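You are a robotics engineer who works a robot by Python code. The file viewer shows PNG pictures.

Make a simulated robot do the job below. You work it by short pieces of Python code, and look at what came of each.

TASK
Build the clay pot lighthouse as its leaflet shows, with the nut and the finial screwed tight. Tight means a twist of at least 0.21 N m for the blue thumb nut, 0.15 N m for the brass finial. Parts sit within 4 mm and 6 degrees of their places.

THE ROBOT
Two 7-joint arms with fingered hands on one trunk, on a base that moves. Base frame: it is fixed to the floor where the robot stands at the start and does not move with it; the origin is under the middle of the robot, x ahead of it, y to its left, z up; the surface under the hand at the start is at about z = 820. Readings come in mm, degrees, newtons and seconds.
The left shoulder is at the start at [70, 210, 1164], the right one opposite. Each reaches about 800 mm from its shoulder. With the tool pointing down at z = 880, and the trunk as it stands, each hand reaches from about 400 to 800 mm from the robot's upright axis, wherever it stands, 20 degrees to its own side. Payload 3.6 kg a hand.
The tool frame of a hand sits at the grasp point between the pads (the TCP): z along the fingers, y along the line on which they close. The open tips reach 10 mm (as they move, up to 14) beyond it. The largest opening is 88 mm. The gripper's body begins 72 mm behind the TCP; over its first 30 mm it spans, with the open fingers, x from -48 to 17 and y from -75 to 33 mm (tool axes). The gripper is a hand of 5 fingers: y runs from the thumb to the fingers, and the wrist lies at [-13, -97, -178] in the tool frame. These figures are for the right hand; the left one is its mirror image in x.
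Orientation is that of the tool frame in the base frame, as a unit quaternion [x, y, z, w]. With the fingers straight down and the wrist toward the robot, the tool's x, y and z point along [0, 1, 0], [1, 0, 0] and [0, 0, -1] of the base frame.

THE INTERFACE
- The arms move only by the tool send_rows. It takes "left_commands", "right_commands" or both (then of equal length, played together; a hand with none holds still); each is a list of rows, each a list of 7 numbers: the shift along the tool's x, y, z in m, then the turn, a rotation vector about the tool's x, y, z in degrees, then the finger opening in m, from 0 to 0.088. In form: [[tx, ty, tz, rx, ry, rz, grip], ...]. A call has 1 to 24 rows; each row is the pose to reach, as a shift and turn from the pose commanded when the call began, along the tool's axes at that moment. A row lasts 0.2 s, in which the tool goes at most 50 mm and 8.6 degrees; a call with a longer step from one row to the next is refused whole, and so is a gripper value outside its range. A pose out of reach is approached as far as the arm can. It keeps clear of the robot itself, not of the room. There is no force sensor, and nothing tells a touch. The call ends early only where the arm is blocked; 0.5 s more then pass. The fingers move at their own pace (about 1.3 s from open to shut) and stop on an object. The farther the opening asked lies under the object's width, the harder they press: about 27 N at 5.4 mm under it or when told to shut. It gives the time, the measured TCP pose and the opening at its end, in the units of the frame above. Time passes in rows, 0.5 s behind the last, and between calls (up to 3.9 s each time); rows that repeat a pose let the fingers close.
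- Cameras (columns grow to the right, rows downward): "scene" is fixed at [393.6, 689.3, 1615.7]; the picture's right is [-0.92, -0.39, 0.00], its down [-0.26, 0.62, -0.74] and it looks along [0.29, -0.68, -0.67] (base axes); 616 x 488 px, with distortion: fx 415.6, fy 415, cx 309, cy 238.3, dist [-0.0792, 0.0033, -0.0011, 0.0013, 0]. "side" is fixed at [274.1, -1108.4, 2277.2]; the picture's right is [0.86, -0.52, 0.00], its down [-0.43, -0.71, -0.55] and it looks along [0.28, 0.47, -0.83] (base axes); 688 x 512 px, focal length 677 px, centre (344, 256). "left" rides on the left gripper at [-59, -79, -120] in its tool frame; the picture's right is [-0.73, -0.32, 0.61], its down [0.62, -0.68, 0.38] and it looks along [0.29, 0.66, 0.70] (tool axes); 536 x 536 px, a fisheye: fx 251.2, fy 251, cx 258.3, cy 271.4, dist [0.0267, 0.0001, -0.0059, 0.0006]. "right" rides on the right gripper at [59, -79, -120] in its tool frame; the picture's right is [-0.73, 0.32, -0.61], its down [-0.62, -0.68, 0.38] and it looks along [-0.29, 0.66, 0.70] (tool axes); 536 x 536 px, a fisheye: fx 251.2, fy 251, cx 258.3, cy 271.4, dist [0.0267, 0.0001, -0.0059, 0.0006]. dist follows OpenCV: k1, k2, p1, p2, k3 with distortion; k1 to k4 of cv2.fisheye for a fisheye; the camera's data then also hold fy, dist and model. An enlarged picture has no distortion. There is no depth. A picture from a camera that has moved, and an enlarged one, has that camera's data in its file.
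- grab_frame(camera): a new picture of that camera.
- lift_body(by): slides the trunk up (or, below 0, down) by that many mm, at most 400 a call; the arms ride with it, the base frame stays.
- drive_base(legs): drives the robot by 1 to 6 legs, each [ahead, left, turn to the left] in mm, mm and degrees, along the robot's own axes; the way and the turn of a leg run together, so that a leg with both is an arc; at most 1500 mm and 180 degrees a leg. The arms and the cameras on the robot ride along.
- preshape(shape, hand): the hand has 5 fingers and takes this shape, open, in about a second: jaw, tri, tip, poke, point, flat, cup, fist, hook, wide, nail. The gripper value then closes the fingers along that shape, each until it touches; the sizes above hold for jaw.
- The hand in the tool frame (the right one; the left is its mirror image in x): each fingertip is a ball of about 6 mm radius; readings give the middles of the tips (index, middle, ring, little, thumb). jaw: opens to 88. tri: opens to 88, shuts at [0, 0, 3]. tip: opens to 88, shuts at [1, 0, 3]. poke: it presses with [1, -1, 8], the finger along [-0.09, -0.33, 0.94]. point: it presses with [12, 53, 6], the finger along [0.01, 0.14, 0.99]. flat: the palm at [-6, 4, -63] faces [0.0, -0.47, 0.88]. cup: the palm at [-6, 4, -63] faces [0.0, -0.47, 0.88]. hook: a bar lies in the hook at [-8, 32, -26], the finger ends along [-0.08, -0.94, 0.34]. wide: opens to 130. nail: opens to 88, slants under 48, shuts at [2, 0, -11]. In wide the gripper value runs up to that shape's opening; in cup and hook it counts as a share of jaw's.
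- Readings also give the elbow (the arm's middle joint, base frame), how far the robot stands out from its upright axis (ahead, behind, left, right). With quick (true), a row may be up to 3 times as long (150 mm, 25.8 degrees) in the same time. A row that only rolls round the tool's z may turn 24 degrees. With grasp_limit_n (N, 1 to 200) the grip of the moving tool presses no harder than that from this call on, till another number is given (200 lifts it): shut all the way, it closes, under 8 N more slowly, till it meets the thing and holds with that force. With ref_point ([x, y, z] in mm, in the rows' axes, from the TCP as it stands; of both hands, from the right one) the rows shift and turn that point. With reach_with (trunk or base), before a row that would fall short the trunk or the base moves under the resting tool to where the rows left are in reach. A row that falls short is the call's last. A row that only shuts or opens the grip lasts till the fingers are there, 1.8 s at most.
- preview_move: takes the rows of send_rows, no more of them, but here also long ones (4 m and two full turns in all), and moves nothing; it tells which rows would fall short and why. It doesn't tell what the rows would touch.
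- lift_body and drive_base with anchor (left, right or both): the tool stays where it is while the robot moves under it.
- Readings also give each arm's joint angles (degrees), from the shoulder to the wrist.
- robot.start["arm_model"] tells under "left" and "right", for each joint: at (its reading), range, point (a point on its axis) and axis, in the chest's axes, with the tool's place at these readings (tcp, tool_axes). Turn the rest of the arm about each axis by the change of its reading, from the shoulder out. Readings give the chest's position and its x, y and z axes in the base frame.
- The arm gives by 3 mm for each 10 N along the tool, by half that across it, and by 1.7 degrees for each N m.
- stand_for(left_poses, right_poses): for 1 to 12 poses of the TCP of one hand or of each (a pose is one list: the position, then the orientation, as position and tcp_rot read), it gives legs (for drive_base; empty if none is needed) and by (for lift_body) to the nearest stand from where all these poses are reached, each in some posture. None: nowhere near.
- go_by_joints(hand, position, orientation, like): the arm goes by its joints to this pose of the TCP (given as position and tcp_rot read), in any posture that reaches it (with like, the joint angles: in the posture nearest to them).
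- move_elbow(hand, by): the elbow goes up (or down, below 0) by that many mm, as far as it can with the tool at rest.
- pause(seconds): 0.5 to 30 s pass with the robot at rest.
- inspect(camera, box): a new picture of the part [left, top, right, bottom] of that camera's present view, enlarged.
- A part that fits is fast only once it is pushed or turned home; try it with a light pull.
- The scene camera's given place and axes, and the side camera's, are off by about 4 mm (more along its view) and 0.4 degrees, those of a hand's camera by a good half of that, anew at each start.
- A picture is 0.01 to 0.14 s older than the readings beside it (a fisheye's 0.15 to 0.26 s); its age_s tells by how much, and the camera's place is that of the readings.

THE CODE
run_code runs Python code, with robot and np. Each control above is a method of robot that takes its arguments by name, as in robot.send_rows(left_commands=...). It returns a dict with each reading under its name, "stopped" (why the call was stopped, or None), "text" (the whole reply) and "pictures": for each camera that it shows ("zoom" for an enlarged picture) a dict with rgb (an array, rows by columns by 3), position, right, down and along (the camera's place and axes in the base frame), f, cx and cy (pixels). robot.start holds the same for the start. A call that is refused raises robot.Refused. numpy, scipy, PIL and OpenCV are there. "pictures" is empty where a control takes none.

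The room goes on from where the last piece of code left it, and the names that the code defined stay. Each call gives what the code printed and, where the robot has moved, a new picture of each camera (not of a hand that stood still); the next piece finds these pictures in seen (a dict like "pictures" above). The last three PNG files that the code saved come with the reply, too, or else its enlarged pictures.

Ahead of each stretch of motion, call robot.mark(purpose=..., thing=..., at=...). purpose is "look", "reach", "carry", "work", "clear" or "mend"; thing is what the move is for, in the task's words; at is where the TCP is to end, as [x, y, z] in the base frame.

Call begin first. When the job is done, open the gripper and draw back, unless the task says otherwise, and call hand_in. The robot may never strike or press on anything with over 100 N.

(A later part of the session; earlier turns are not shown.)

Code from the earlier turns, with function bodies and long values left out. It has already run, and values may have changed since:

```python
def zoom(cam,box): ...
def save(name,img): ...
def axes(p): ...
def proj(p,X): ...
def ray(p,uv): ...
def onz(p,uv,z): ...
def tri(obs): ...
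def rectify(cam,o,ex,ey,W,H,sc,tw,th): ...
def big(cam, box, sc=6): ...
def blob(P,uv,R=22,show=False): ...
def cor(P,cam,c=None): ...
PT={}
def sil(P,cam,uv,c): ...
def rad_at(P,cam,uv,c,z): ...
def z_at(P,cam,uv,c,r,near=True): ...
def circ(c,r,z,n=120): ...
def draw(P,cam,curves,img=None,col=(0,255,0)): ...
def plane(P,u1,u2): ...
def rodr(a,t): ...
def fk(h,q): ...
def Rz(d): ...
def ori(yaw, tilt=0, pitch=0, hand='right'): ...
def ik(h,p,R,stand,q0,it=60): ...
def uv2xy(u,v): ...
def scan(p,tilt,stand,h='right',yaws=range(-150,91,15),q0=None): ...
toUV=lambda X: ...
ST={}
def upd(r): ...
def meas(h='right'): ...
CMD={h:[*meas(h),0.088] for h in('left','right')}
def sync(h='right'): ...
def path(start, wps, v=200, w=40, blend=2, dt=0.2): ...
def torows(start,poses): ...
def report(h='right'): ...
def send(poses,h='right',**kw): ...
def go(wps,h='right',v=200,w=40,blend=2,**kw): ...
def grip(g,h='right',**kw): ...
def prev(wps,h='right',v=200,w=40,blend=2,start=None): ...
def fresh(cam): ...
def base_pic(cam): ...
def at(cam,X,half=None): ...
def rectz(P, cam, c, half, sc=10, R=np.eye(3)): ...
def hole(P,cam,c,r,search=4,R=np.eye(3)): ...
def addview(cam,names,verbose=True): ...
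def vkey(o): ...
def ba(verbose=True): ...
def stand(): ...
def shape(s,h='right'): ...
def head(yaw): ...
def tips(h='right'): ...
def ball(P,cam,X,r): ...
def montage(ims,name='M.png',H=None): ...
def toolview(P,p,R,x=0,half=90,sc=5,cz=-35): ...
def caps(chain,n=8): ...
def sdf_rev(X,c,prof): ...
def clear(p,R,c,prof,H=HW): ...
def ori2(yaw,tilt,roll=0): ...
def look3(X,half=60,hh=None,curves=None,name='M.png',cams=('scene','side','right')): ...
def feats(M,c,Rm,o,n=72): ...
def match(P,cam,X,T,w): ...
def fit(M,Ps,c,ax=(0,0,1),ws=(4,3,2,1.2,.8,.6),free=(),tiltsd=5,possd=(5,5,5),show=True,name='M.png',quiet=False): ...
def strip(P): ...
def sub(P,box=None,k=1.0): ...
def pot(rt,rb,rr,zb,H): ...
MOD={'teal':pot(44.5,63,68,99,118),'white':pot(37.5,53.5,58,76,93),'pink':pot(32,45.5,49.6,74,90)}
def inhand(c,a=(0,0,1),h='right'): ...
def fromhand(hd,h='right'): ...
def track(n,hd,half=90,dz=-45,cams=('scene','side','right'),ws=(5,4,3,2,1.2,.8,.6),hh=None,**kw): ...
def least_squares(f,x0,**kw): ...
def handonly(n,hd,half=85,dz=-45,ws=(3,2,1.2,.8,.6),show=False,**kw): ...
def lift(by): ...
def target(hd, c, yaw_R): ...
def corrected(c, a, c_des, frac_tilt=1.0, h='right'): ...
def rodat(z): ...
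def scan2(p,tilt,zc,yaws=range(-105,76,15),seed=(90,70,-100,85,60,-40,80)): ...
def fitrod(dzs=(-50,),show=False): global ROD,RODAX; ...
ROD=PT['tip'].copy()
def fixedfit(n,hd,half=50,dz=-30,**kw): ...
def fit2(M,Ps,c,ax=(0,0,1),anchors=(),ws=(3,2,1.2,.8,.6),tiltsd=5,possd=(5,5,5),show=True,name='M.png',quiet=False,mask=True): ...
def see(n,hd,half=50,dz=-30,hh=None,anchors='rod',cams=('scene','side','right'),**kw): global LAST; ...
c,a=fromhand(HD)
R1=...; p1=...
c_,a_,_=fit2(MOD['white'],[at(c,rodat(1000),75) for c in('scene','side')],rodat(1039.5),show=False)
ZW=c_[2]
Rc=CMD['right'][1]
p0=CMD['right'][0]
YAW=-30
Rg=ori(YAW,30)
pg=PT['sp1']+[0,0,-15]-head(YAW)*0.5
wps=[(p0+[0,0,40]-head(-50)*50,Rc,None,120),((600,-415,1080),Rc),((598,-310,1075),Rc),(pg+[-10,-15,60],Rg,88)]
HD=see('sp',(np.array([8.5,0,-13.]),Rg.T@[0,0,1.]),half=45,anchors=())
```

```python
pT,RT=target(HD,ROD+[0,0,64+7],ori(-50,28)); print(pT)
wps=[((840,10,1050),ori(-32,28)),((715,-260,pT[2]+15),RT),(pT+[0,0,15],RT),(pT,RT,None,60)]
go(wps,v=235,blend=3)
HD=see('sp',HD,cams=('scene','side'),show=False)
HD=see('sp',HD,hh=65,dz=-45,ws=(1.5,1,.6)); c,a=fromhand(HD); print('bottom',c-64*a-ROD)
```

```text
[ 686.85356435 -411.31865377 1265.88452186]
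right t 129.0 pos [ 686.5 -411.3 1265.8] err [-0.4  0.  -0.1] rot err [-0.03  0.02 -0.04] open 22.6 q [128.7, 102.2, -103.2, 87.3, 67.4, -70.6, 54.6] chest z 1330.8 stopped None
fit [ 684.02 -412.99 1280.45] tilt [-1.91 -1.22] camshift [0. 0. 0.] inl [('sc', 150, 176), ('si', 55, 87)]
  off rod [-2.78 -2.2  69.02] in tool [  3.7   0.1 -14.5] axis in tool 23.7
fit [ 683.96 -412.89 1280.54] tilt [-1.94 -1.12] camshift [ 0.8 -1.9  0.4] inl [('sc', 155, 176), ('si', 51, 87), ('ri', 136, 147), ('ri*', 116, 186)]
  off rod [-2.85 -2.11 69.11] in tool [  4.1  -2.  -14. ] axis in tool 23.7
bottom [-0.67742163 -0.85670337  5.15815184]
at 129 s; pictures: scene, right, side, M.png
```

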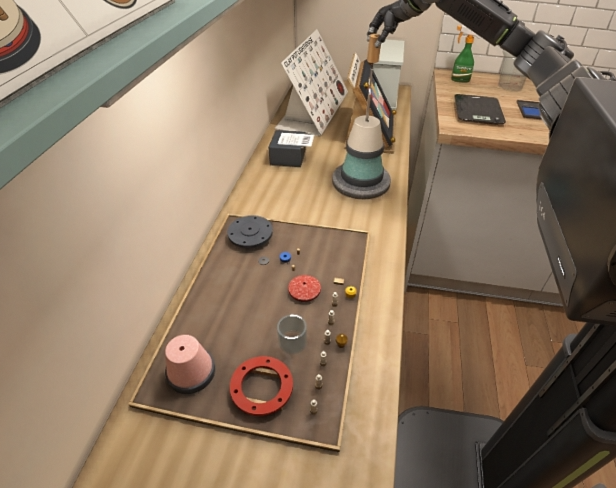

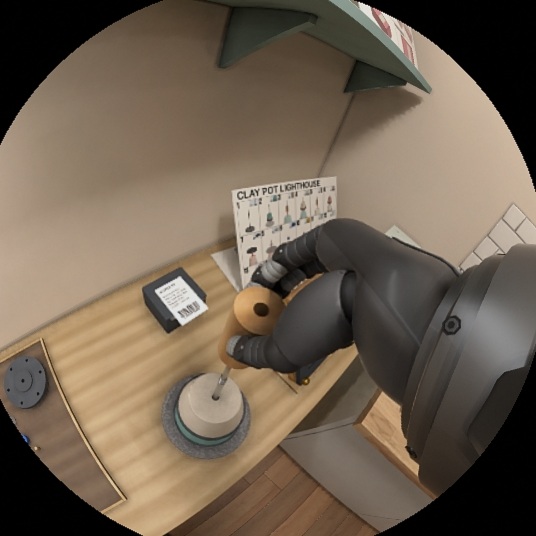

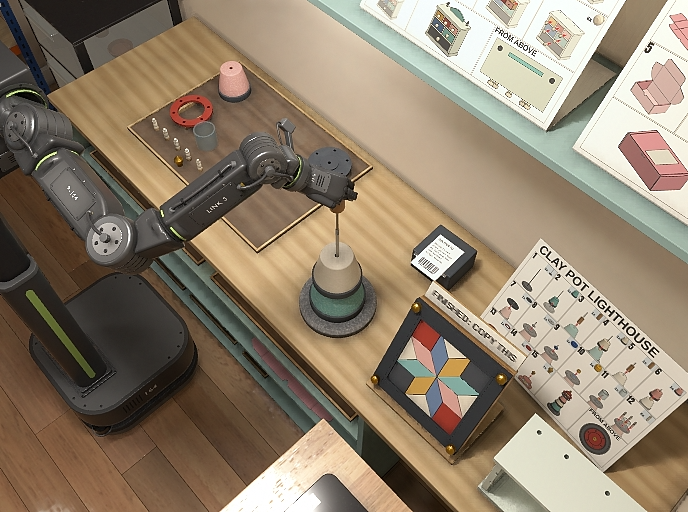

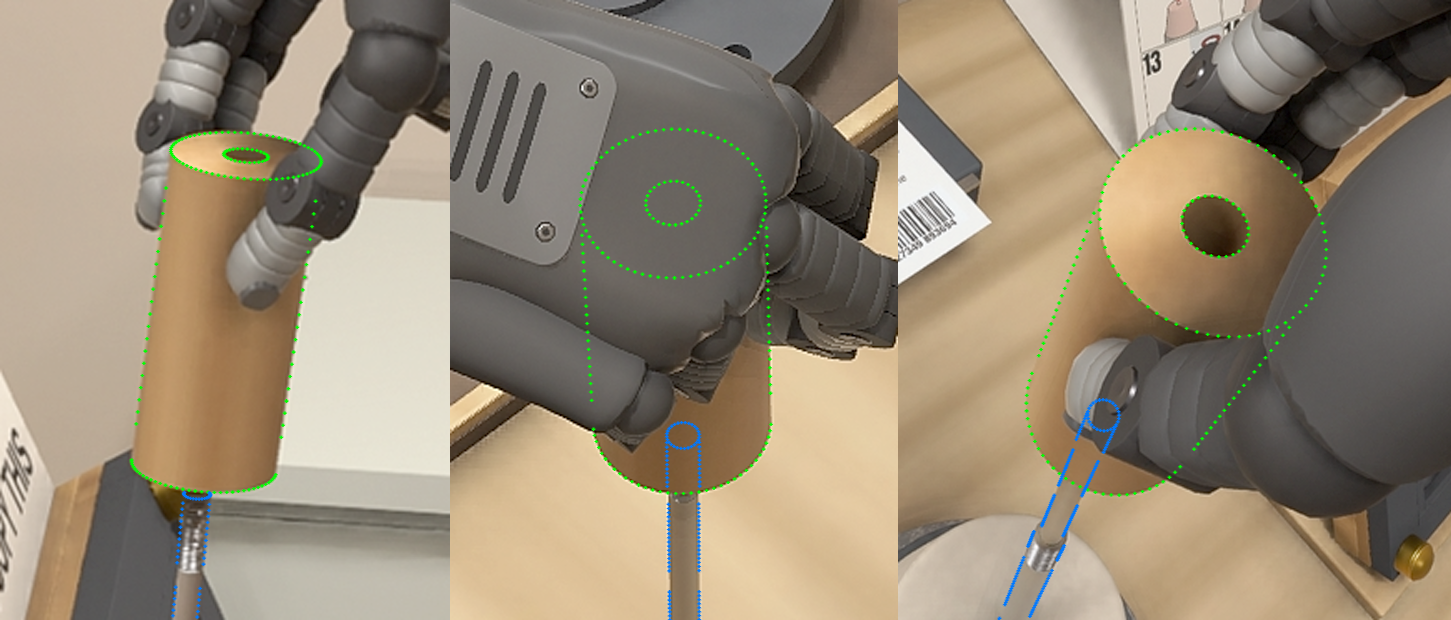

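```python
c,a=fromhand(HD); p1,R1=corrected(c-64*a,a,ROD+[0,0,3.5])
go([(p1,R1,None,15),(p1+[0,0,-12],R1,None,30),(p1+[0,0,-66],R1,None,80)],w=8,blend=1)
HD=see('sp',HD,hh=65,dz=-35,ws=(2,1.2,.8,.6),show=False); c,a=fromhand(HD); cb=c-64*a; print('bottom',cb-ROD)
if cb[2]<1153 and np.linalg.norm((cb-ROD)[:2])<2.2:
    p1,R1=corrected(cb,a,rodat(1146))
    go([(p1,R1,None,15),(p1+[0,0,-14],R1,None,30),(p1+[0,0,-102],R1,None,90)],w=8,blend=1)
    HD=see('sp',HD,hh=65,dz=-35,ws=(2,1.2,.8,.6)); c,a=fromhand(HD); cb=c-64*a; print('bottom',cb,ZW)
```

```text
right t 131.1 pos [ 689.  -408.5 1197.7] err [-0.2  1.  -0.5] rot err [-0.22 -0.04 -0.06] open 22.6 q [129.9, 105.1, -114.9, 89.4, 63.9, -62.4, 57.7] chest z 1334.1 stopped None
fit [ 687.03 -410.18 1213.48] tilt [-0.47 -0.16] camshift [ 0.2 -1.   0.8] inl [('sc', 136, 175), ('si', 54, 79), ('ri', 136, 147), ('ri*', 109, 195)]
  off rod [0.23 0.61 2.05] in tool [  4.1  -0.5 -14.6] axis in tool 23.2
bottom [  0.75540313   0.78601102 -61.94690554]
right t 133.4 pos [ 689.6 -410.7 1091.9] err [ 0.8 -0.6 -0.8] rot err [-0.32  0.14  0.05] open 23.2 q [123.5, 104.9, -129.1, 86.7, 61.2, -43.3, 65.5] chest z 1334.6 stopped None
fit [ 686.79 -411.85 1109.3 ] tilt [ 0.3  -0.19] camshift [ 1.  -1.5 -0.2] inl [('sc', 128, 172), ('si', 48, 81), ('ri', 102, 144), ('ri*', 86, 115)]
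  off rod [-1.0000e-02 -1.0600e+00 -1.0213e+02] in tool [  4.4  -2.4 -17.3] axis in tool 23.1
bottom [ 686.45856515 -411.63741377 1045.3006224 ] 1040.5675421070212
at 133 s; pictures: scene, right, side, M.png
```

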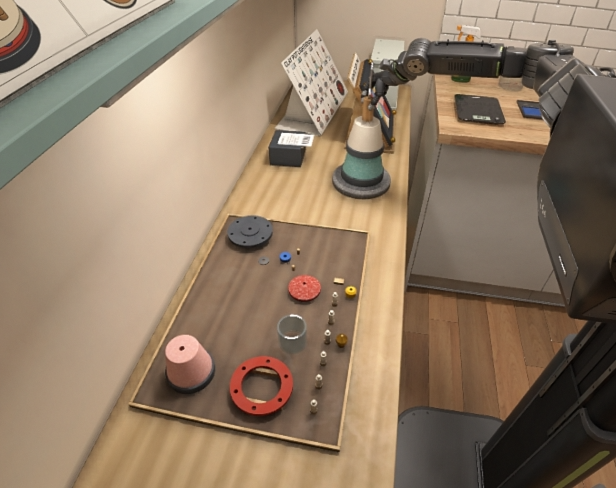

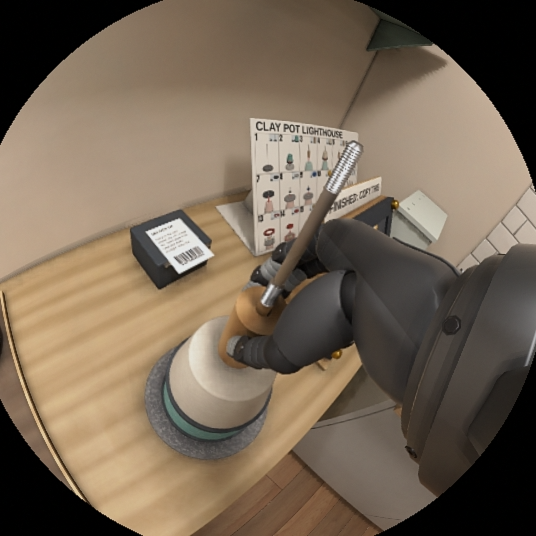

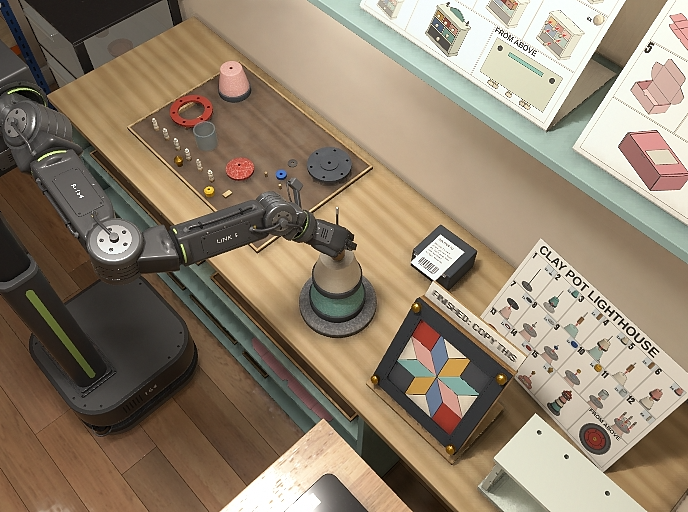

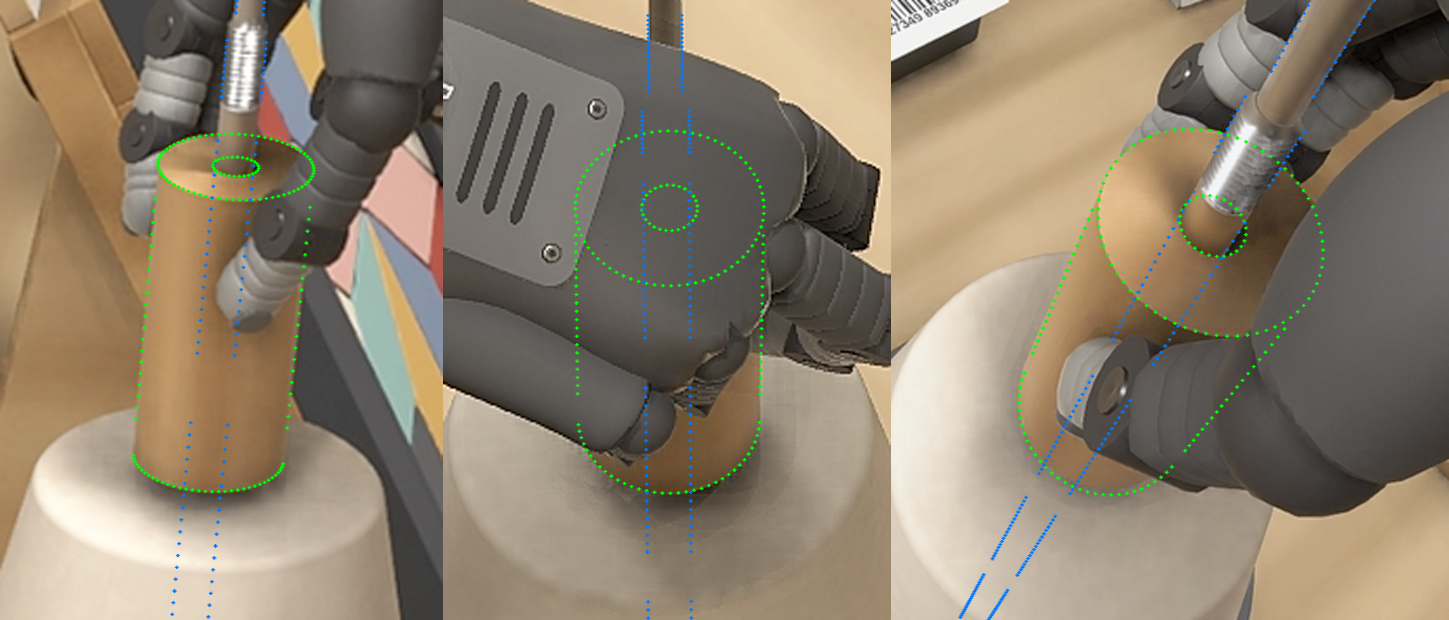

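```python
p0=CMD['right'][0]; go([(p0+[0,0,-4.5],None,None,15)],blend=1)
robot.mark(purpose='clear',thing='the second wooden spacer',at=(p0+[0,0,25]-head(-50)*55).tolist())
grip(60,grasp_limit_n=200)
print(PT['pink'])
for zc in (1260,1220,1180,1140):
    for tl_ in (28,35):
        o=''
        for y in (-25,-15,-5,5,15):
            q,err,mg,pt=ik('right',PT['pink']+[0,0,-17]+head(y)*6,ori(y,tl_),stand()[:3]+(zc,),(70,20,-100,50,40,-30,110),80)
            o+=' | y%d e%.0f m%.0f el%.0f'%(y,err,mg,q[3])
        print(zc,tl_,o)
```

```text
right t 134.4 pos [ 688.8 -409.1 1088.5] err [-0.   1.   0.3] rot err [-0.22 -0.06 -0.07] open 23.2 q [115.7, 103.4, -124.7, 86.6, 62.3, -40.6, 67.6] chest z 1333.9 stopped None
right t 136.2 pos [ 688.6 -409.4 1088.1] err [-0.2  0.7 -0.1] rot err [-0.22 -0.06 -0.07] open 62.3 q [115.7, 103.4, -124.7, 86.6, 62.3, -40.6, 67.6] chest z 1334.0 stopped None
[797.40652573 385.56055044 920.76135673]
1260 28  | y-25 e64 m0 el2 | y-15 e27 m0 el2 | y-5 e6 m3 el7 | y5 e11 m3 el5 | y15 e30 m12 el18
1260 35  | y-25 e3 m0 el8 | y-15 e0 m9 el21 | y-5 e0 m11 el21 | y5 e3 m9 el11 | y15 e27 m5 el7
1220 28  | y-25 e2 m0 el11 | y-15 e0 m10 el27 | y-5 e0 m14 el30 | y5 e0 m14 el27 | y15 e1 m9 el11
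1220 35  | y-25 e0 m11 el32 | y-15 e0 m16 el37 | y-5 e0 m19 el37 | y5 e0 m19 el32 | y15 e0 m12 el14
1180 28  | y-25 e0 m9 el30 | y-15 e0 m14 el37 | y-5 e0 m18 el39 | y5 e0 m19 el37 | y15 e0 m18 el30
1180 35  | y-25 e0 m15 el42 | y-15 e0 m19 el45 | y-5 e0 m22 el45 | y5 e0 m23 el42 | y15 e0 m21 el33
1140 28  | y-25 e0 m12 el37 | y-15 e0 m17 el43 | y-5 e0 m20 el44 | y5 e0 m21 el43 | y15 e0 m21 el37
1140 35  | y-25 e0 m18 el47 | y-15 e0 m22 el50 | y-5 e0 m24 el50 | y5 e0 m25 el47 | y15 e0 m24 el40
at 136 s; pictures: scene, right, side
```

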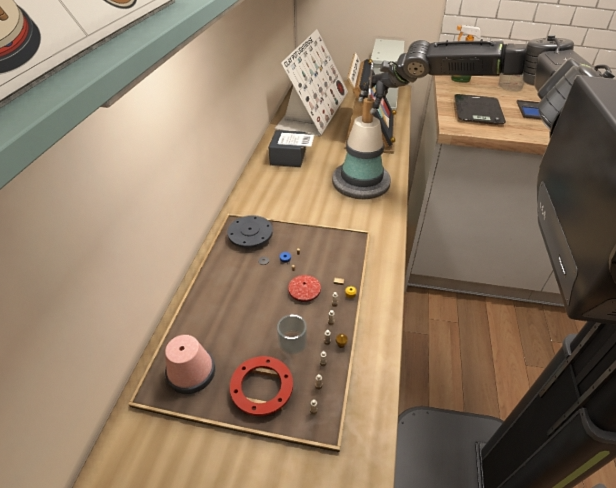

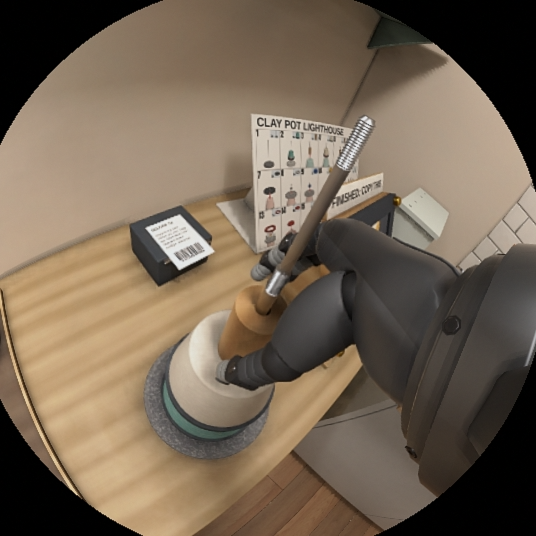

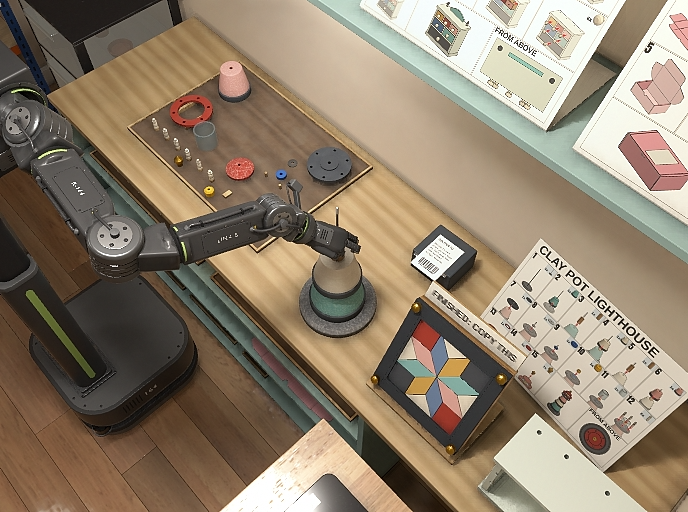

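```python
YAW=-5; Rg=ori2(YAW,31,2); pg=PT['pink']+[0,0,-18]+head(YAW)*5.5
robot.mark(purpose='reach',thing='the pink clay pot',at=pg.tolist())
Rc=CMD['right'][1]; p0=CMD['right'][0]
wps=[(p0+[0,0,22]-head(-50)*50,Rc,None,120),((602,-415,1115),Rc),((600,-300,1115),Rc),(pg+[-8,-20,130+55],Rg,88)]
prev(wps); go(wps,v=240); print(ST['right_elbow'])
shape('jaw'); lift(-130)
addview('right',['pink','r4','r5','r0'])
prev([(pg+[0,0,22],Rg,88,110),(pg,Rg,88,60)])
```

```text
26 rows; every row is in reach
right fingertips at the last pose, as now bent (base frame): [[826.0, 376.0, 1089.0], [826.0, 363.0, 1081.0], [780.0, 330.0, 1117.0], [777.0, 318.0, 1116.0], [753.0, 376.0, 1083.0]]
right t 142.2 pos [ 789.6  370.4 1087.3] err [-0.3 -0.6 -0.5] rot err [ 0.2  -0.22 -0.07] open 86.9 q [89.4, 4.1, -111.7, 60.4, 53.0, -39.8, 111.6] chest z 1334.0 stopped None
[543.4, 31.0, 1317.8]
jaw 86.9 [[4.8, 46.9, 2.7], [-8.3, 49.7, 2.8], [-24.1, 42.0, 2.0], [-37.2, 38.3, -10.4], [-0.3, -49.8, 0.7]]
right t 145.4 pos [789.6 370.5 957.7] err [-0.3 -0.5 -0.1] rot err [ 0.03 -0.08  0.05] open 86.9 q [89.6, 3.8, -112.3, 60.1, 53.5, -39.4, 111.6] chest z 1205.8 stopped None
right pink [-1.1 -1.8] 5.17 0.0 True
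right r4 [-0.9 -1.6] 4.35 0.01 True
right r5 [-1.  -1.6] 4.35 0.01 True
right r0 [-1.  -1.6] 4.35 0.01 True
6 rows; every row is in reach
right fingertips at the last pose, as now bent (base frame): [[845.0, 393.0, 904.0], [847.0, 380.0, 897.0], [846.0, 367.0, 893.0], [840.0, 348.0, 899.0], [748.0, 396.0, 900.0]]
at 145 s; pictures: scene, right, left, side, 405_zoom.png, 406_zoom.png, 407_zoom.png
```

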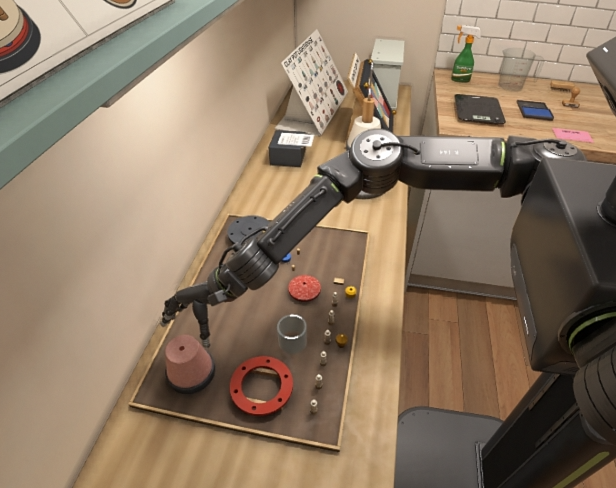

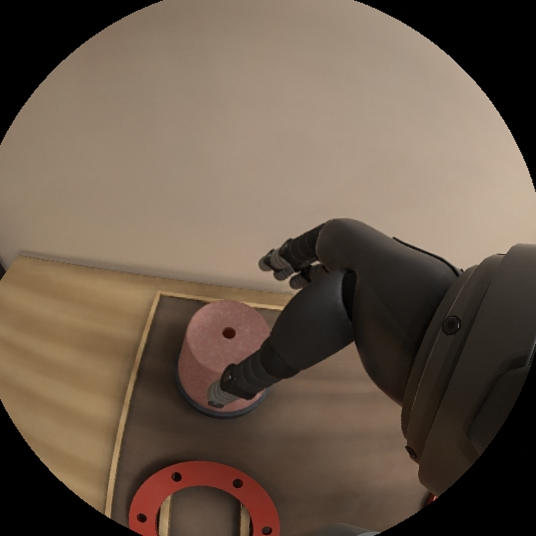

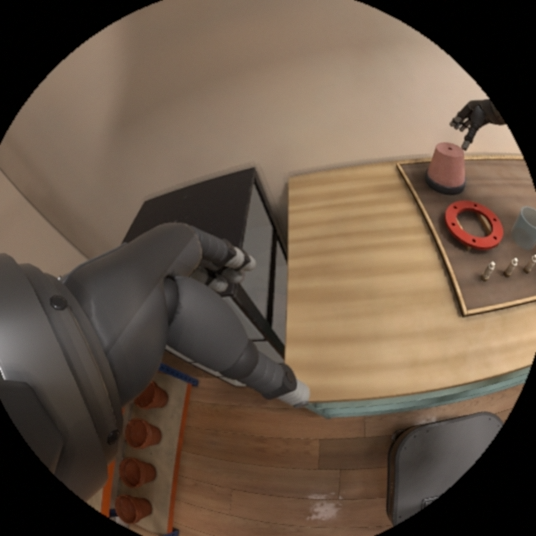

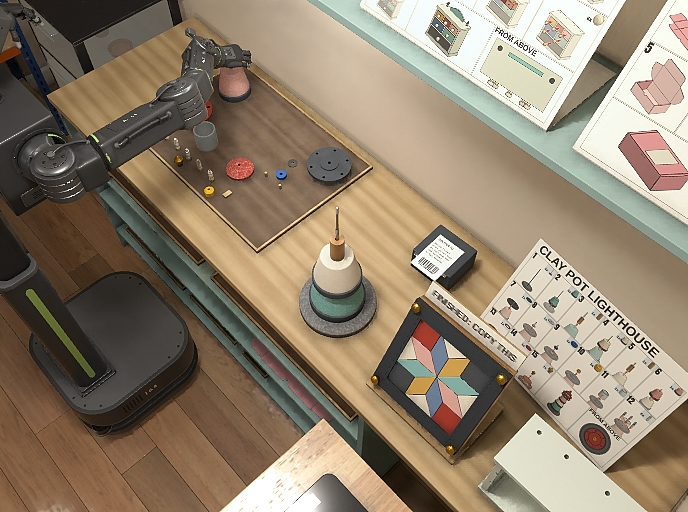

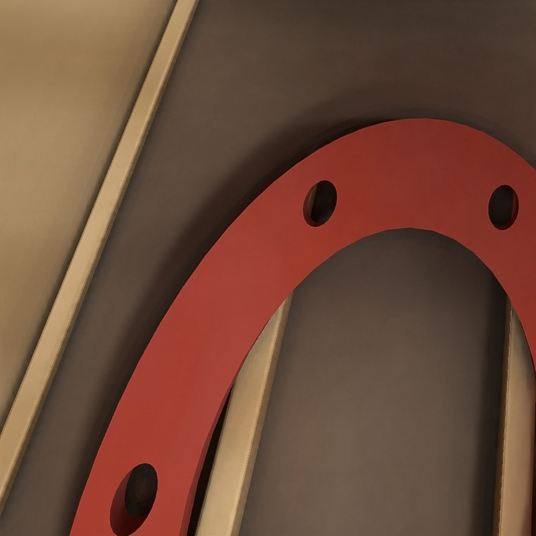

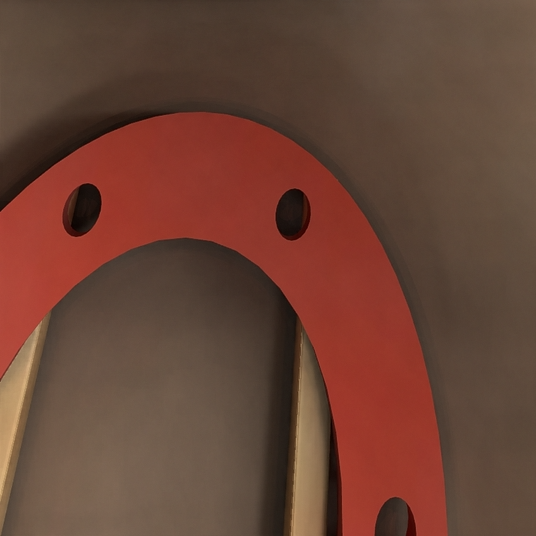

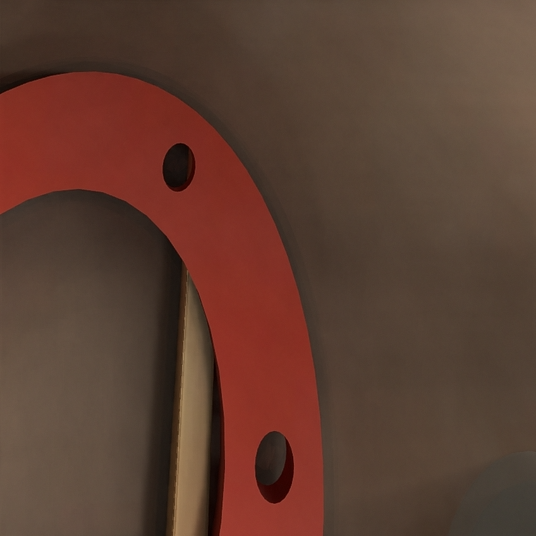

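```python
go([(pg+[0,0,24],Rg,88,90),(pg,Rg,88,60)])
send([(pg,Rg,0.)]*4); print(ST['right_fingertips'])
HD=see('pink',inhand(PT['pink']),half=70,dz=-40,anchors=(),show=False)
robot.mark(purpose='carry',thing='the pink clay pot',at=[687,-411,1094])
go([(pg+[0,0,5],Rg,None,12),(pg+[0,0,25],Rg,None,40)])
HD=see('pink',HD,half=70,dz=-40,anchors=()); print(ST['right_fingertips'])
```

```text
right t 148.0 pos [798.  391.2 903.6] err [0.1 0.2 0.8] rot err [-0.13 -0.07  0.05] open 86.9 q [79.3, -3.5, -106.8, 43.7, 50.4, -35.6, 104.0] chest z 1204.2 stopped None
right t 149.8 pos [797.7 391.  903.9] err [-0.2 -0.   1.1] rot err [-0.05  0.    0.07] open 69.7 q [79.3, -3.5, -106.7, 43.7, 50.7, -35.7, 103.8] chest z 1204.2 stopped None
[[5.8, 37.2, 5.1], [-9.1, 39.1, 3.2], [-22.7, 37.6, -0.2], [-36.3, 40.0, -11.8], [2.3, -36.0, 2.8]]
fit [797.58 384.86 920.95] tilt [ 0.01 -0.11] camshift [ 0.1  0.7 -0.6] inl [('sc', 131, 162), ('si', 105, 157), ('ri', 128, 135)]
  off rod [ 110.77  795.64 -290.48] in tool [  3.2   1.  -18.6] axis in tool 30.8
right t 151.7 pos [797.5 391.  926.1] err [-0.4 -0.  -1.7] rot err [ 0.05 -0.06 -0.03] open 69.8 q [77.8, -1.1, -96.2, 47.5, 45.3, -41.4, 99.4] chest z 1203.7 stopped None
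fit [798.28 383.82 943.17] tilt [-1.41 -1.68] camshift [ 0.1 -0.3 -0.3] inl [('sc', 134, 162), ('si', 87, 153), ('ri', 116, 134)]
  off rod [ 111.48  794.61 -268.26] in tool [  3.1   1.9 -18.3] axis in tool 29.3
[[5.8, 37.2, 5.1], [-9.2, 40.0, 2.9], [-23.1, 38.8, -0.3], [-36.0, 39.6, -12.7], [-1.1, -35.8, 2.7]]
at 152 s; pictures: scene, right, side, M.png
```

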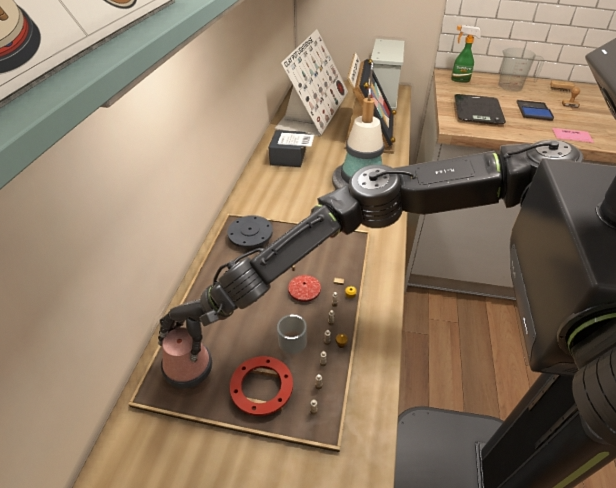

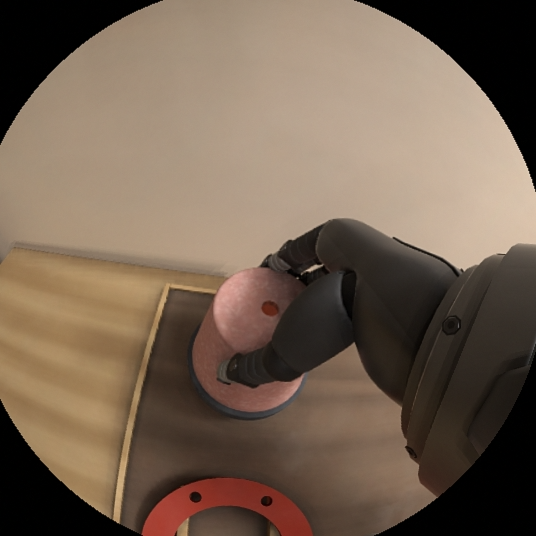

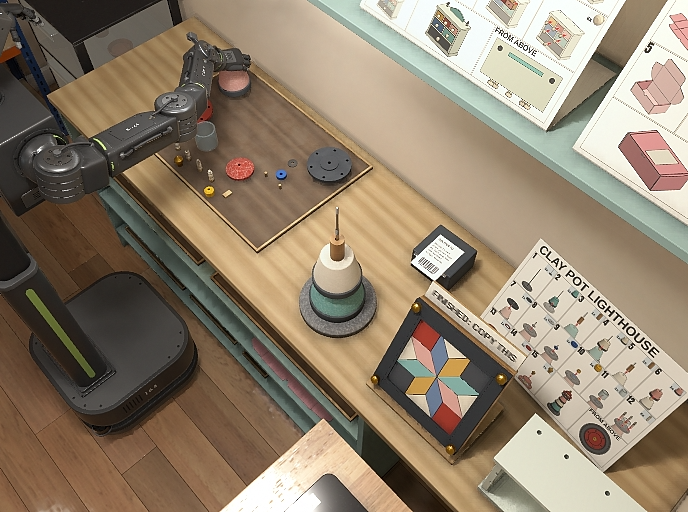

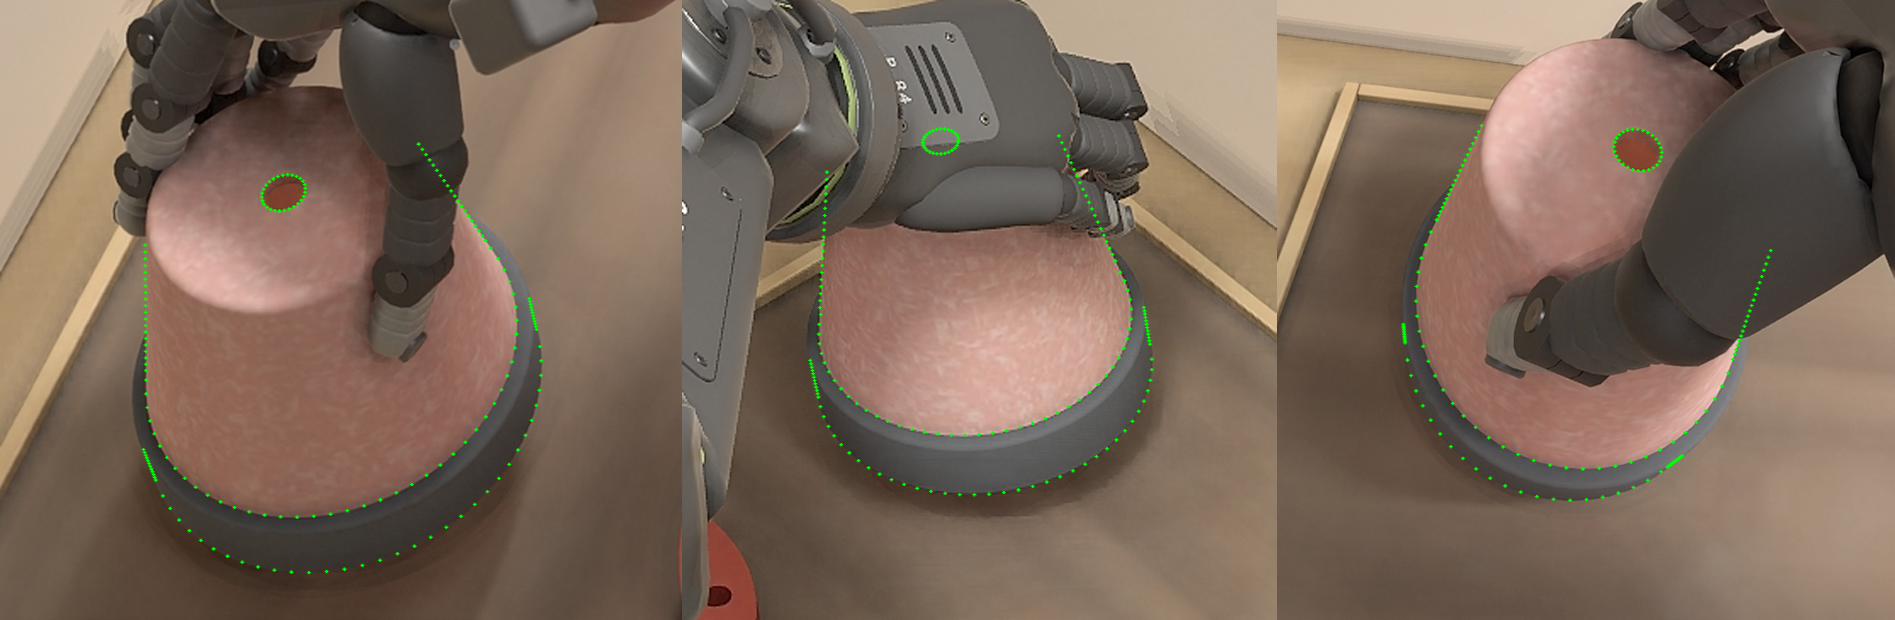

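```python
lift(130)
pT,RT=target(HD,ROD+[0,0,15],ori2(-50,29.5,2)); print(pT)
wps=[((745,60,1150),ori2(-20,30,2)),((697,-280,1299),RT),((pT[0],pT[1],1299),RT),(pT,RT,None,150)]
print(len(path(CMD['right'],wps,240,40,3))); go(wps,v=240,blend=3)
HD=see('pink',HD,half=70,dz=-40,cams=('scene','side'),show=False)
HD=see('pink',HD,half=70,dz=-40,hh=95,ws=(1.5,1,.6))
```

```text
right t 153.8 pos [ 797.2  392.9 1058.1] err [-0.7  1.9  0.3] rot err [ 0.05 -0.06 -0.03] open 69.8 q [77.8, -1.1, -95.9, 47.6, 45.2, -41.6, 99.3] chest z 1333.9 stopped None
[ 690.67319468 -405.21628839 1209.17873313]
24
right t 160.1 pos [ 689.7 -405.7 1209.8] err [-1.  -0.5  0.6] rot err [ 0.15 -0.13  0.07] open 65.8 q [99.5, 105.0, -92.7, 89.7, 74.1, -51.6, 61.1] chest z 1336.4 stopped None
fit [ 681.71 -415.36 1221.45] tilt [-6.25 -3.41] camshift [0. 0. 0.] inl [('sc', 133, 167), ('si', 95, 125)]
  off rod [-5.09 -4.58 10.02] in tool [ -5.    2.4 -16.2] axis in tool 22.5
fit [ 681.52 -415.11 1221.35] tilt [-6.53 -3.25] camshift [ 0.4 -1.9  0. ] inl [('sc', 131, 167), ('si', 94, 124), ('ri', 91, 149), ('ri*', 63, 247)]
  off rod [-5.28 -4.32  9.92] in tool [ -4.3   0.4 -15.7] axis in tool 22.3
at 160 s; pictures: scene, right, left, side, M.png
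```

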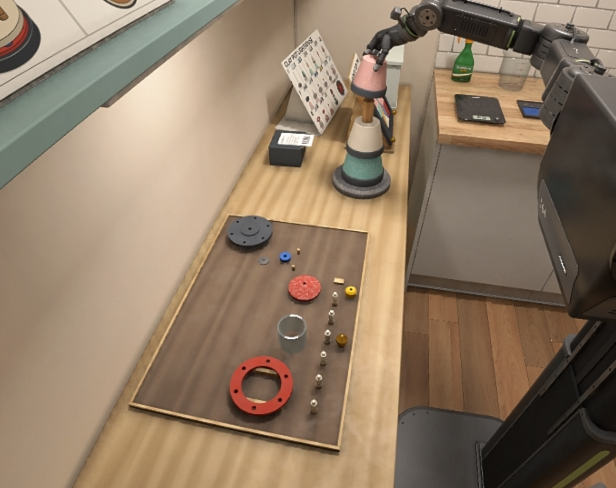

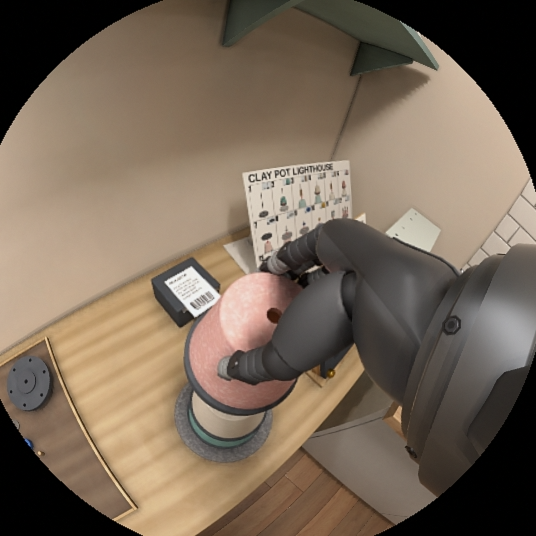

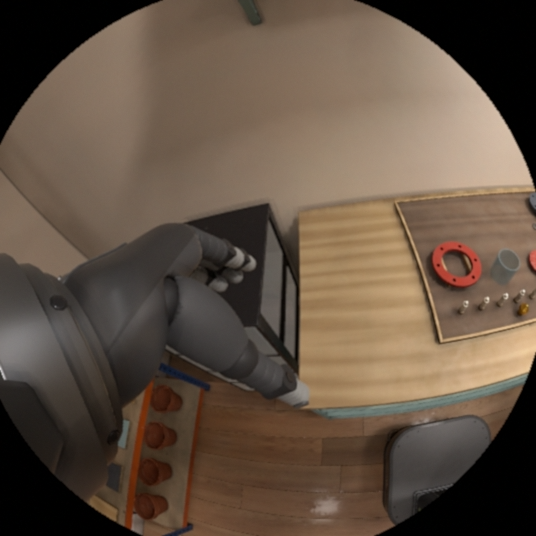

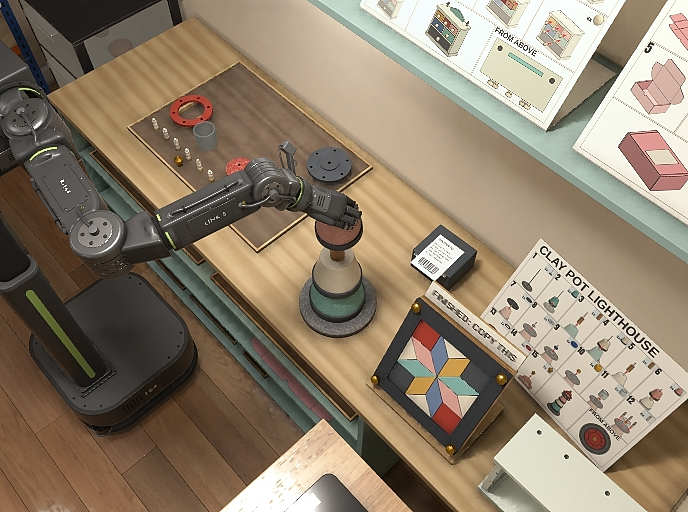

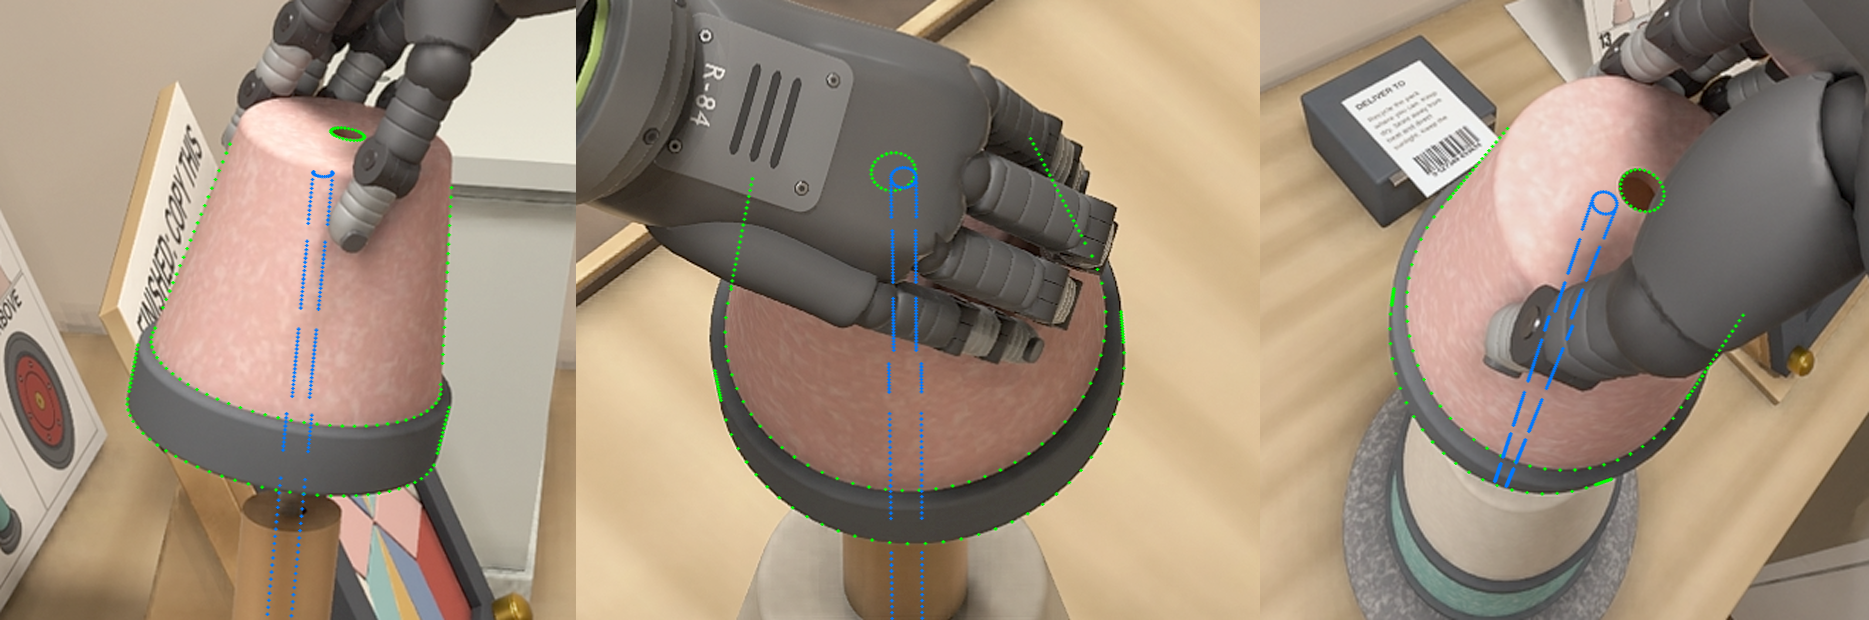

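```python
c,a=fromhand(HD); p1,R1=corrected(c,a,rodat(1223.5),0.45)
go([(p1,R1,None,18)],w=10,blend=1)
HD=see('pink',HD,half=70,dz=-40,cams=('scene','side'),show=False); c,a=fromhand(HD)
if np.linalg.norm((c-ROD)[:2])<3:
    p1,R1=corrected(c,a,rodat(1221),0)
    go([(p1,R1,None,15),(p1+[0,0,-14],R1,None,35),(p1+[0,0,-55],R1,None,80)],blend=1)
    HD=see('pink',HD,half=70,dz=-40,hh=95)
```

```text
right t 161.2 pos [ 694.6 -400.2 1210.5] err [-0.7  1.  -0.1] rot err [-0.22 -0.07 -0.02] open 67.0 q [98.8, 102.7, -91.2, 89.2, 72.0, -55.7, 61.8] chest z 1336.4 stopped None
fit [ 686.37 -410.41 1222.12] tilt [-3.62 -1.35] camshift [0. 0. 0.] inl [('sc', 133, 167), ('si', 93, 126)]
  off rod [-0.44  0.38 10.69] in tool [ -6.5   2.6 -16.1] axis in tool 22.3
right t 162.9 pos [ 695.9 -401.4 1155.2] err [0.2 0.2 0.7] rot err [-0.22 -0.07 -0.02] open 67.5 q [94.9, 102.8, -97.7, 89.0, 70.6, -45.8, 65.6] chest z 1331.8 stopped None
fit [ 687.43 -411.18 1165.8 ] tilt [-3.68 -1.86] camshift [ 0.1 -0.8 -0.5] inl [('sc', 127, 167), ('si', 92, 128), ('ri', 102, 148), ('ri*', 87, 269)]
  off rod [  0.62  -0.39 -45.63] in tool [ -6.2   1.4 -15.4] axis in tool 22.0
at 163 s; pictures: scene, right, side, M.png
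```

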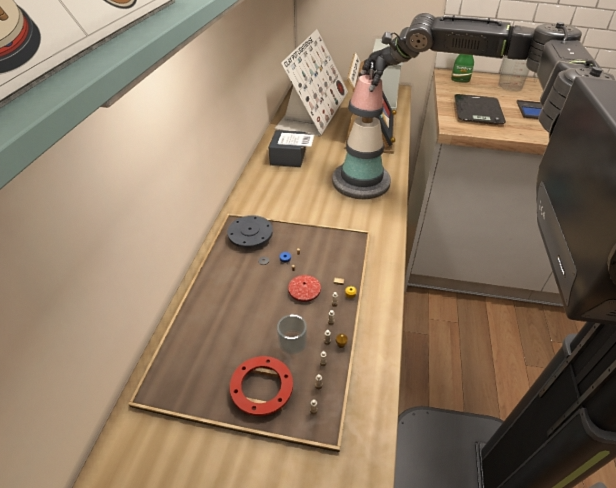

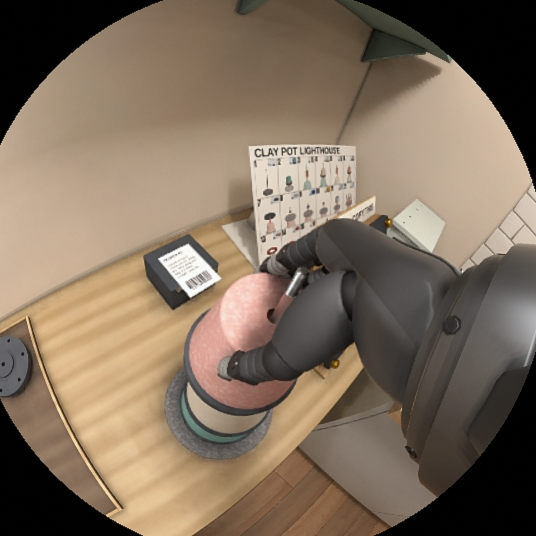

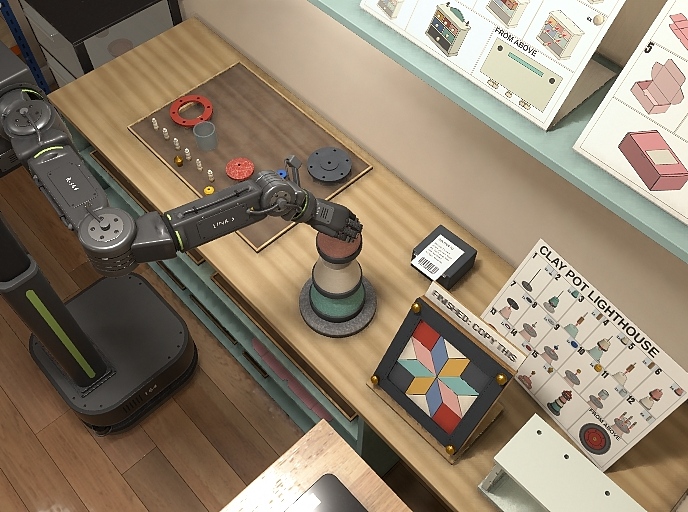

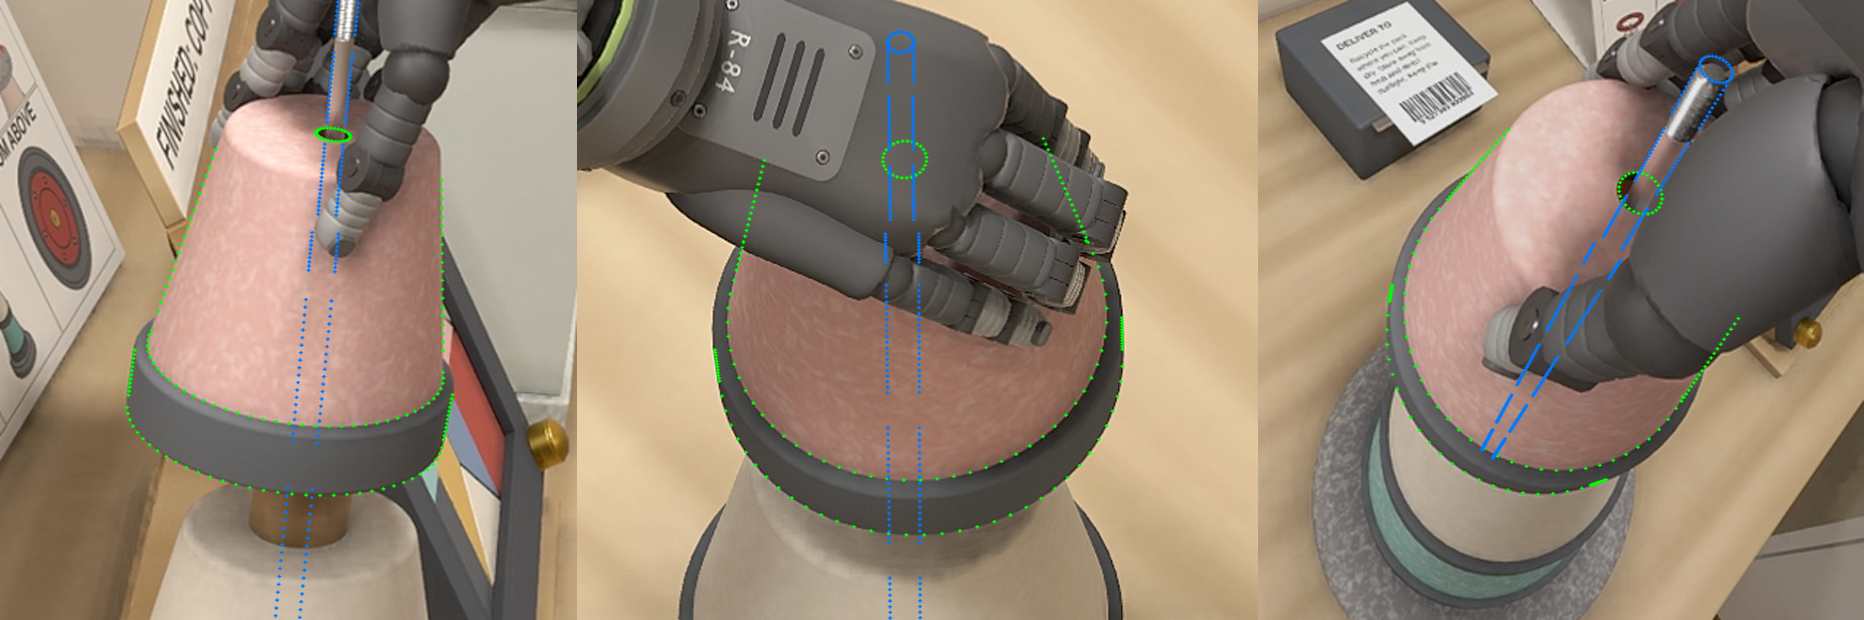

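```python
c,a=fromhand(HD); p1,R1=corrected(c,a,rodat(1163)+[-.2,-.1,0],0)
go([(p1,R1,None,15),(p1+[0,0,-30],R1,None,35)],blend=1)
HD=see('pink',HD,half=70,dz=-40,hh=95)
save('N.png',np.clip(255*(sub(at('scene',rodat(1180)),None,2)['rgb']/255.)**.6,0,255).astype(np.uint8))
```

```text
right t 164.5 pos [ 693.8 -401.1 1123.7] err [-1.1  0.2  2. ] rot err [-0.22 -0.07 -0.02] open 69.0 q [92.3, 102.1, -101.6, 88.3, 69.1, -39.8, 68.7] chest z 1331.8 stopped None
fit [ 686.7  -410.48 1133.98] tilt [-3.2  -2.08] camshift [-0.  -2.1 -3.1] inl [('sc', 122, 167), ('si', 94, 128), ('ri', 37, 150), ('ri*', 111, 272)]
  off rod [ -0.1    0.31 -77.44] in tool [ -3.2   1.1 -16.5] axis in tool 22.2
at 165 s; pictures: scene, right, side, M.png, N.png
```

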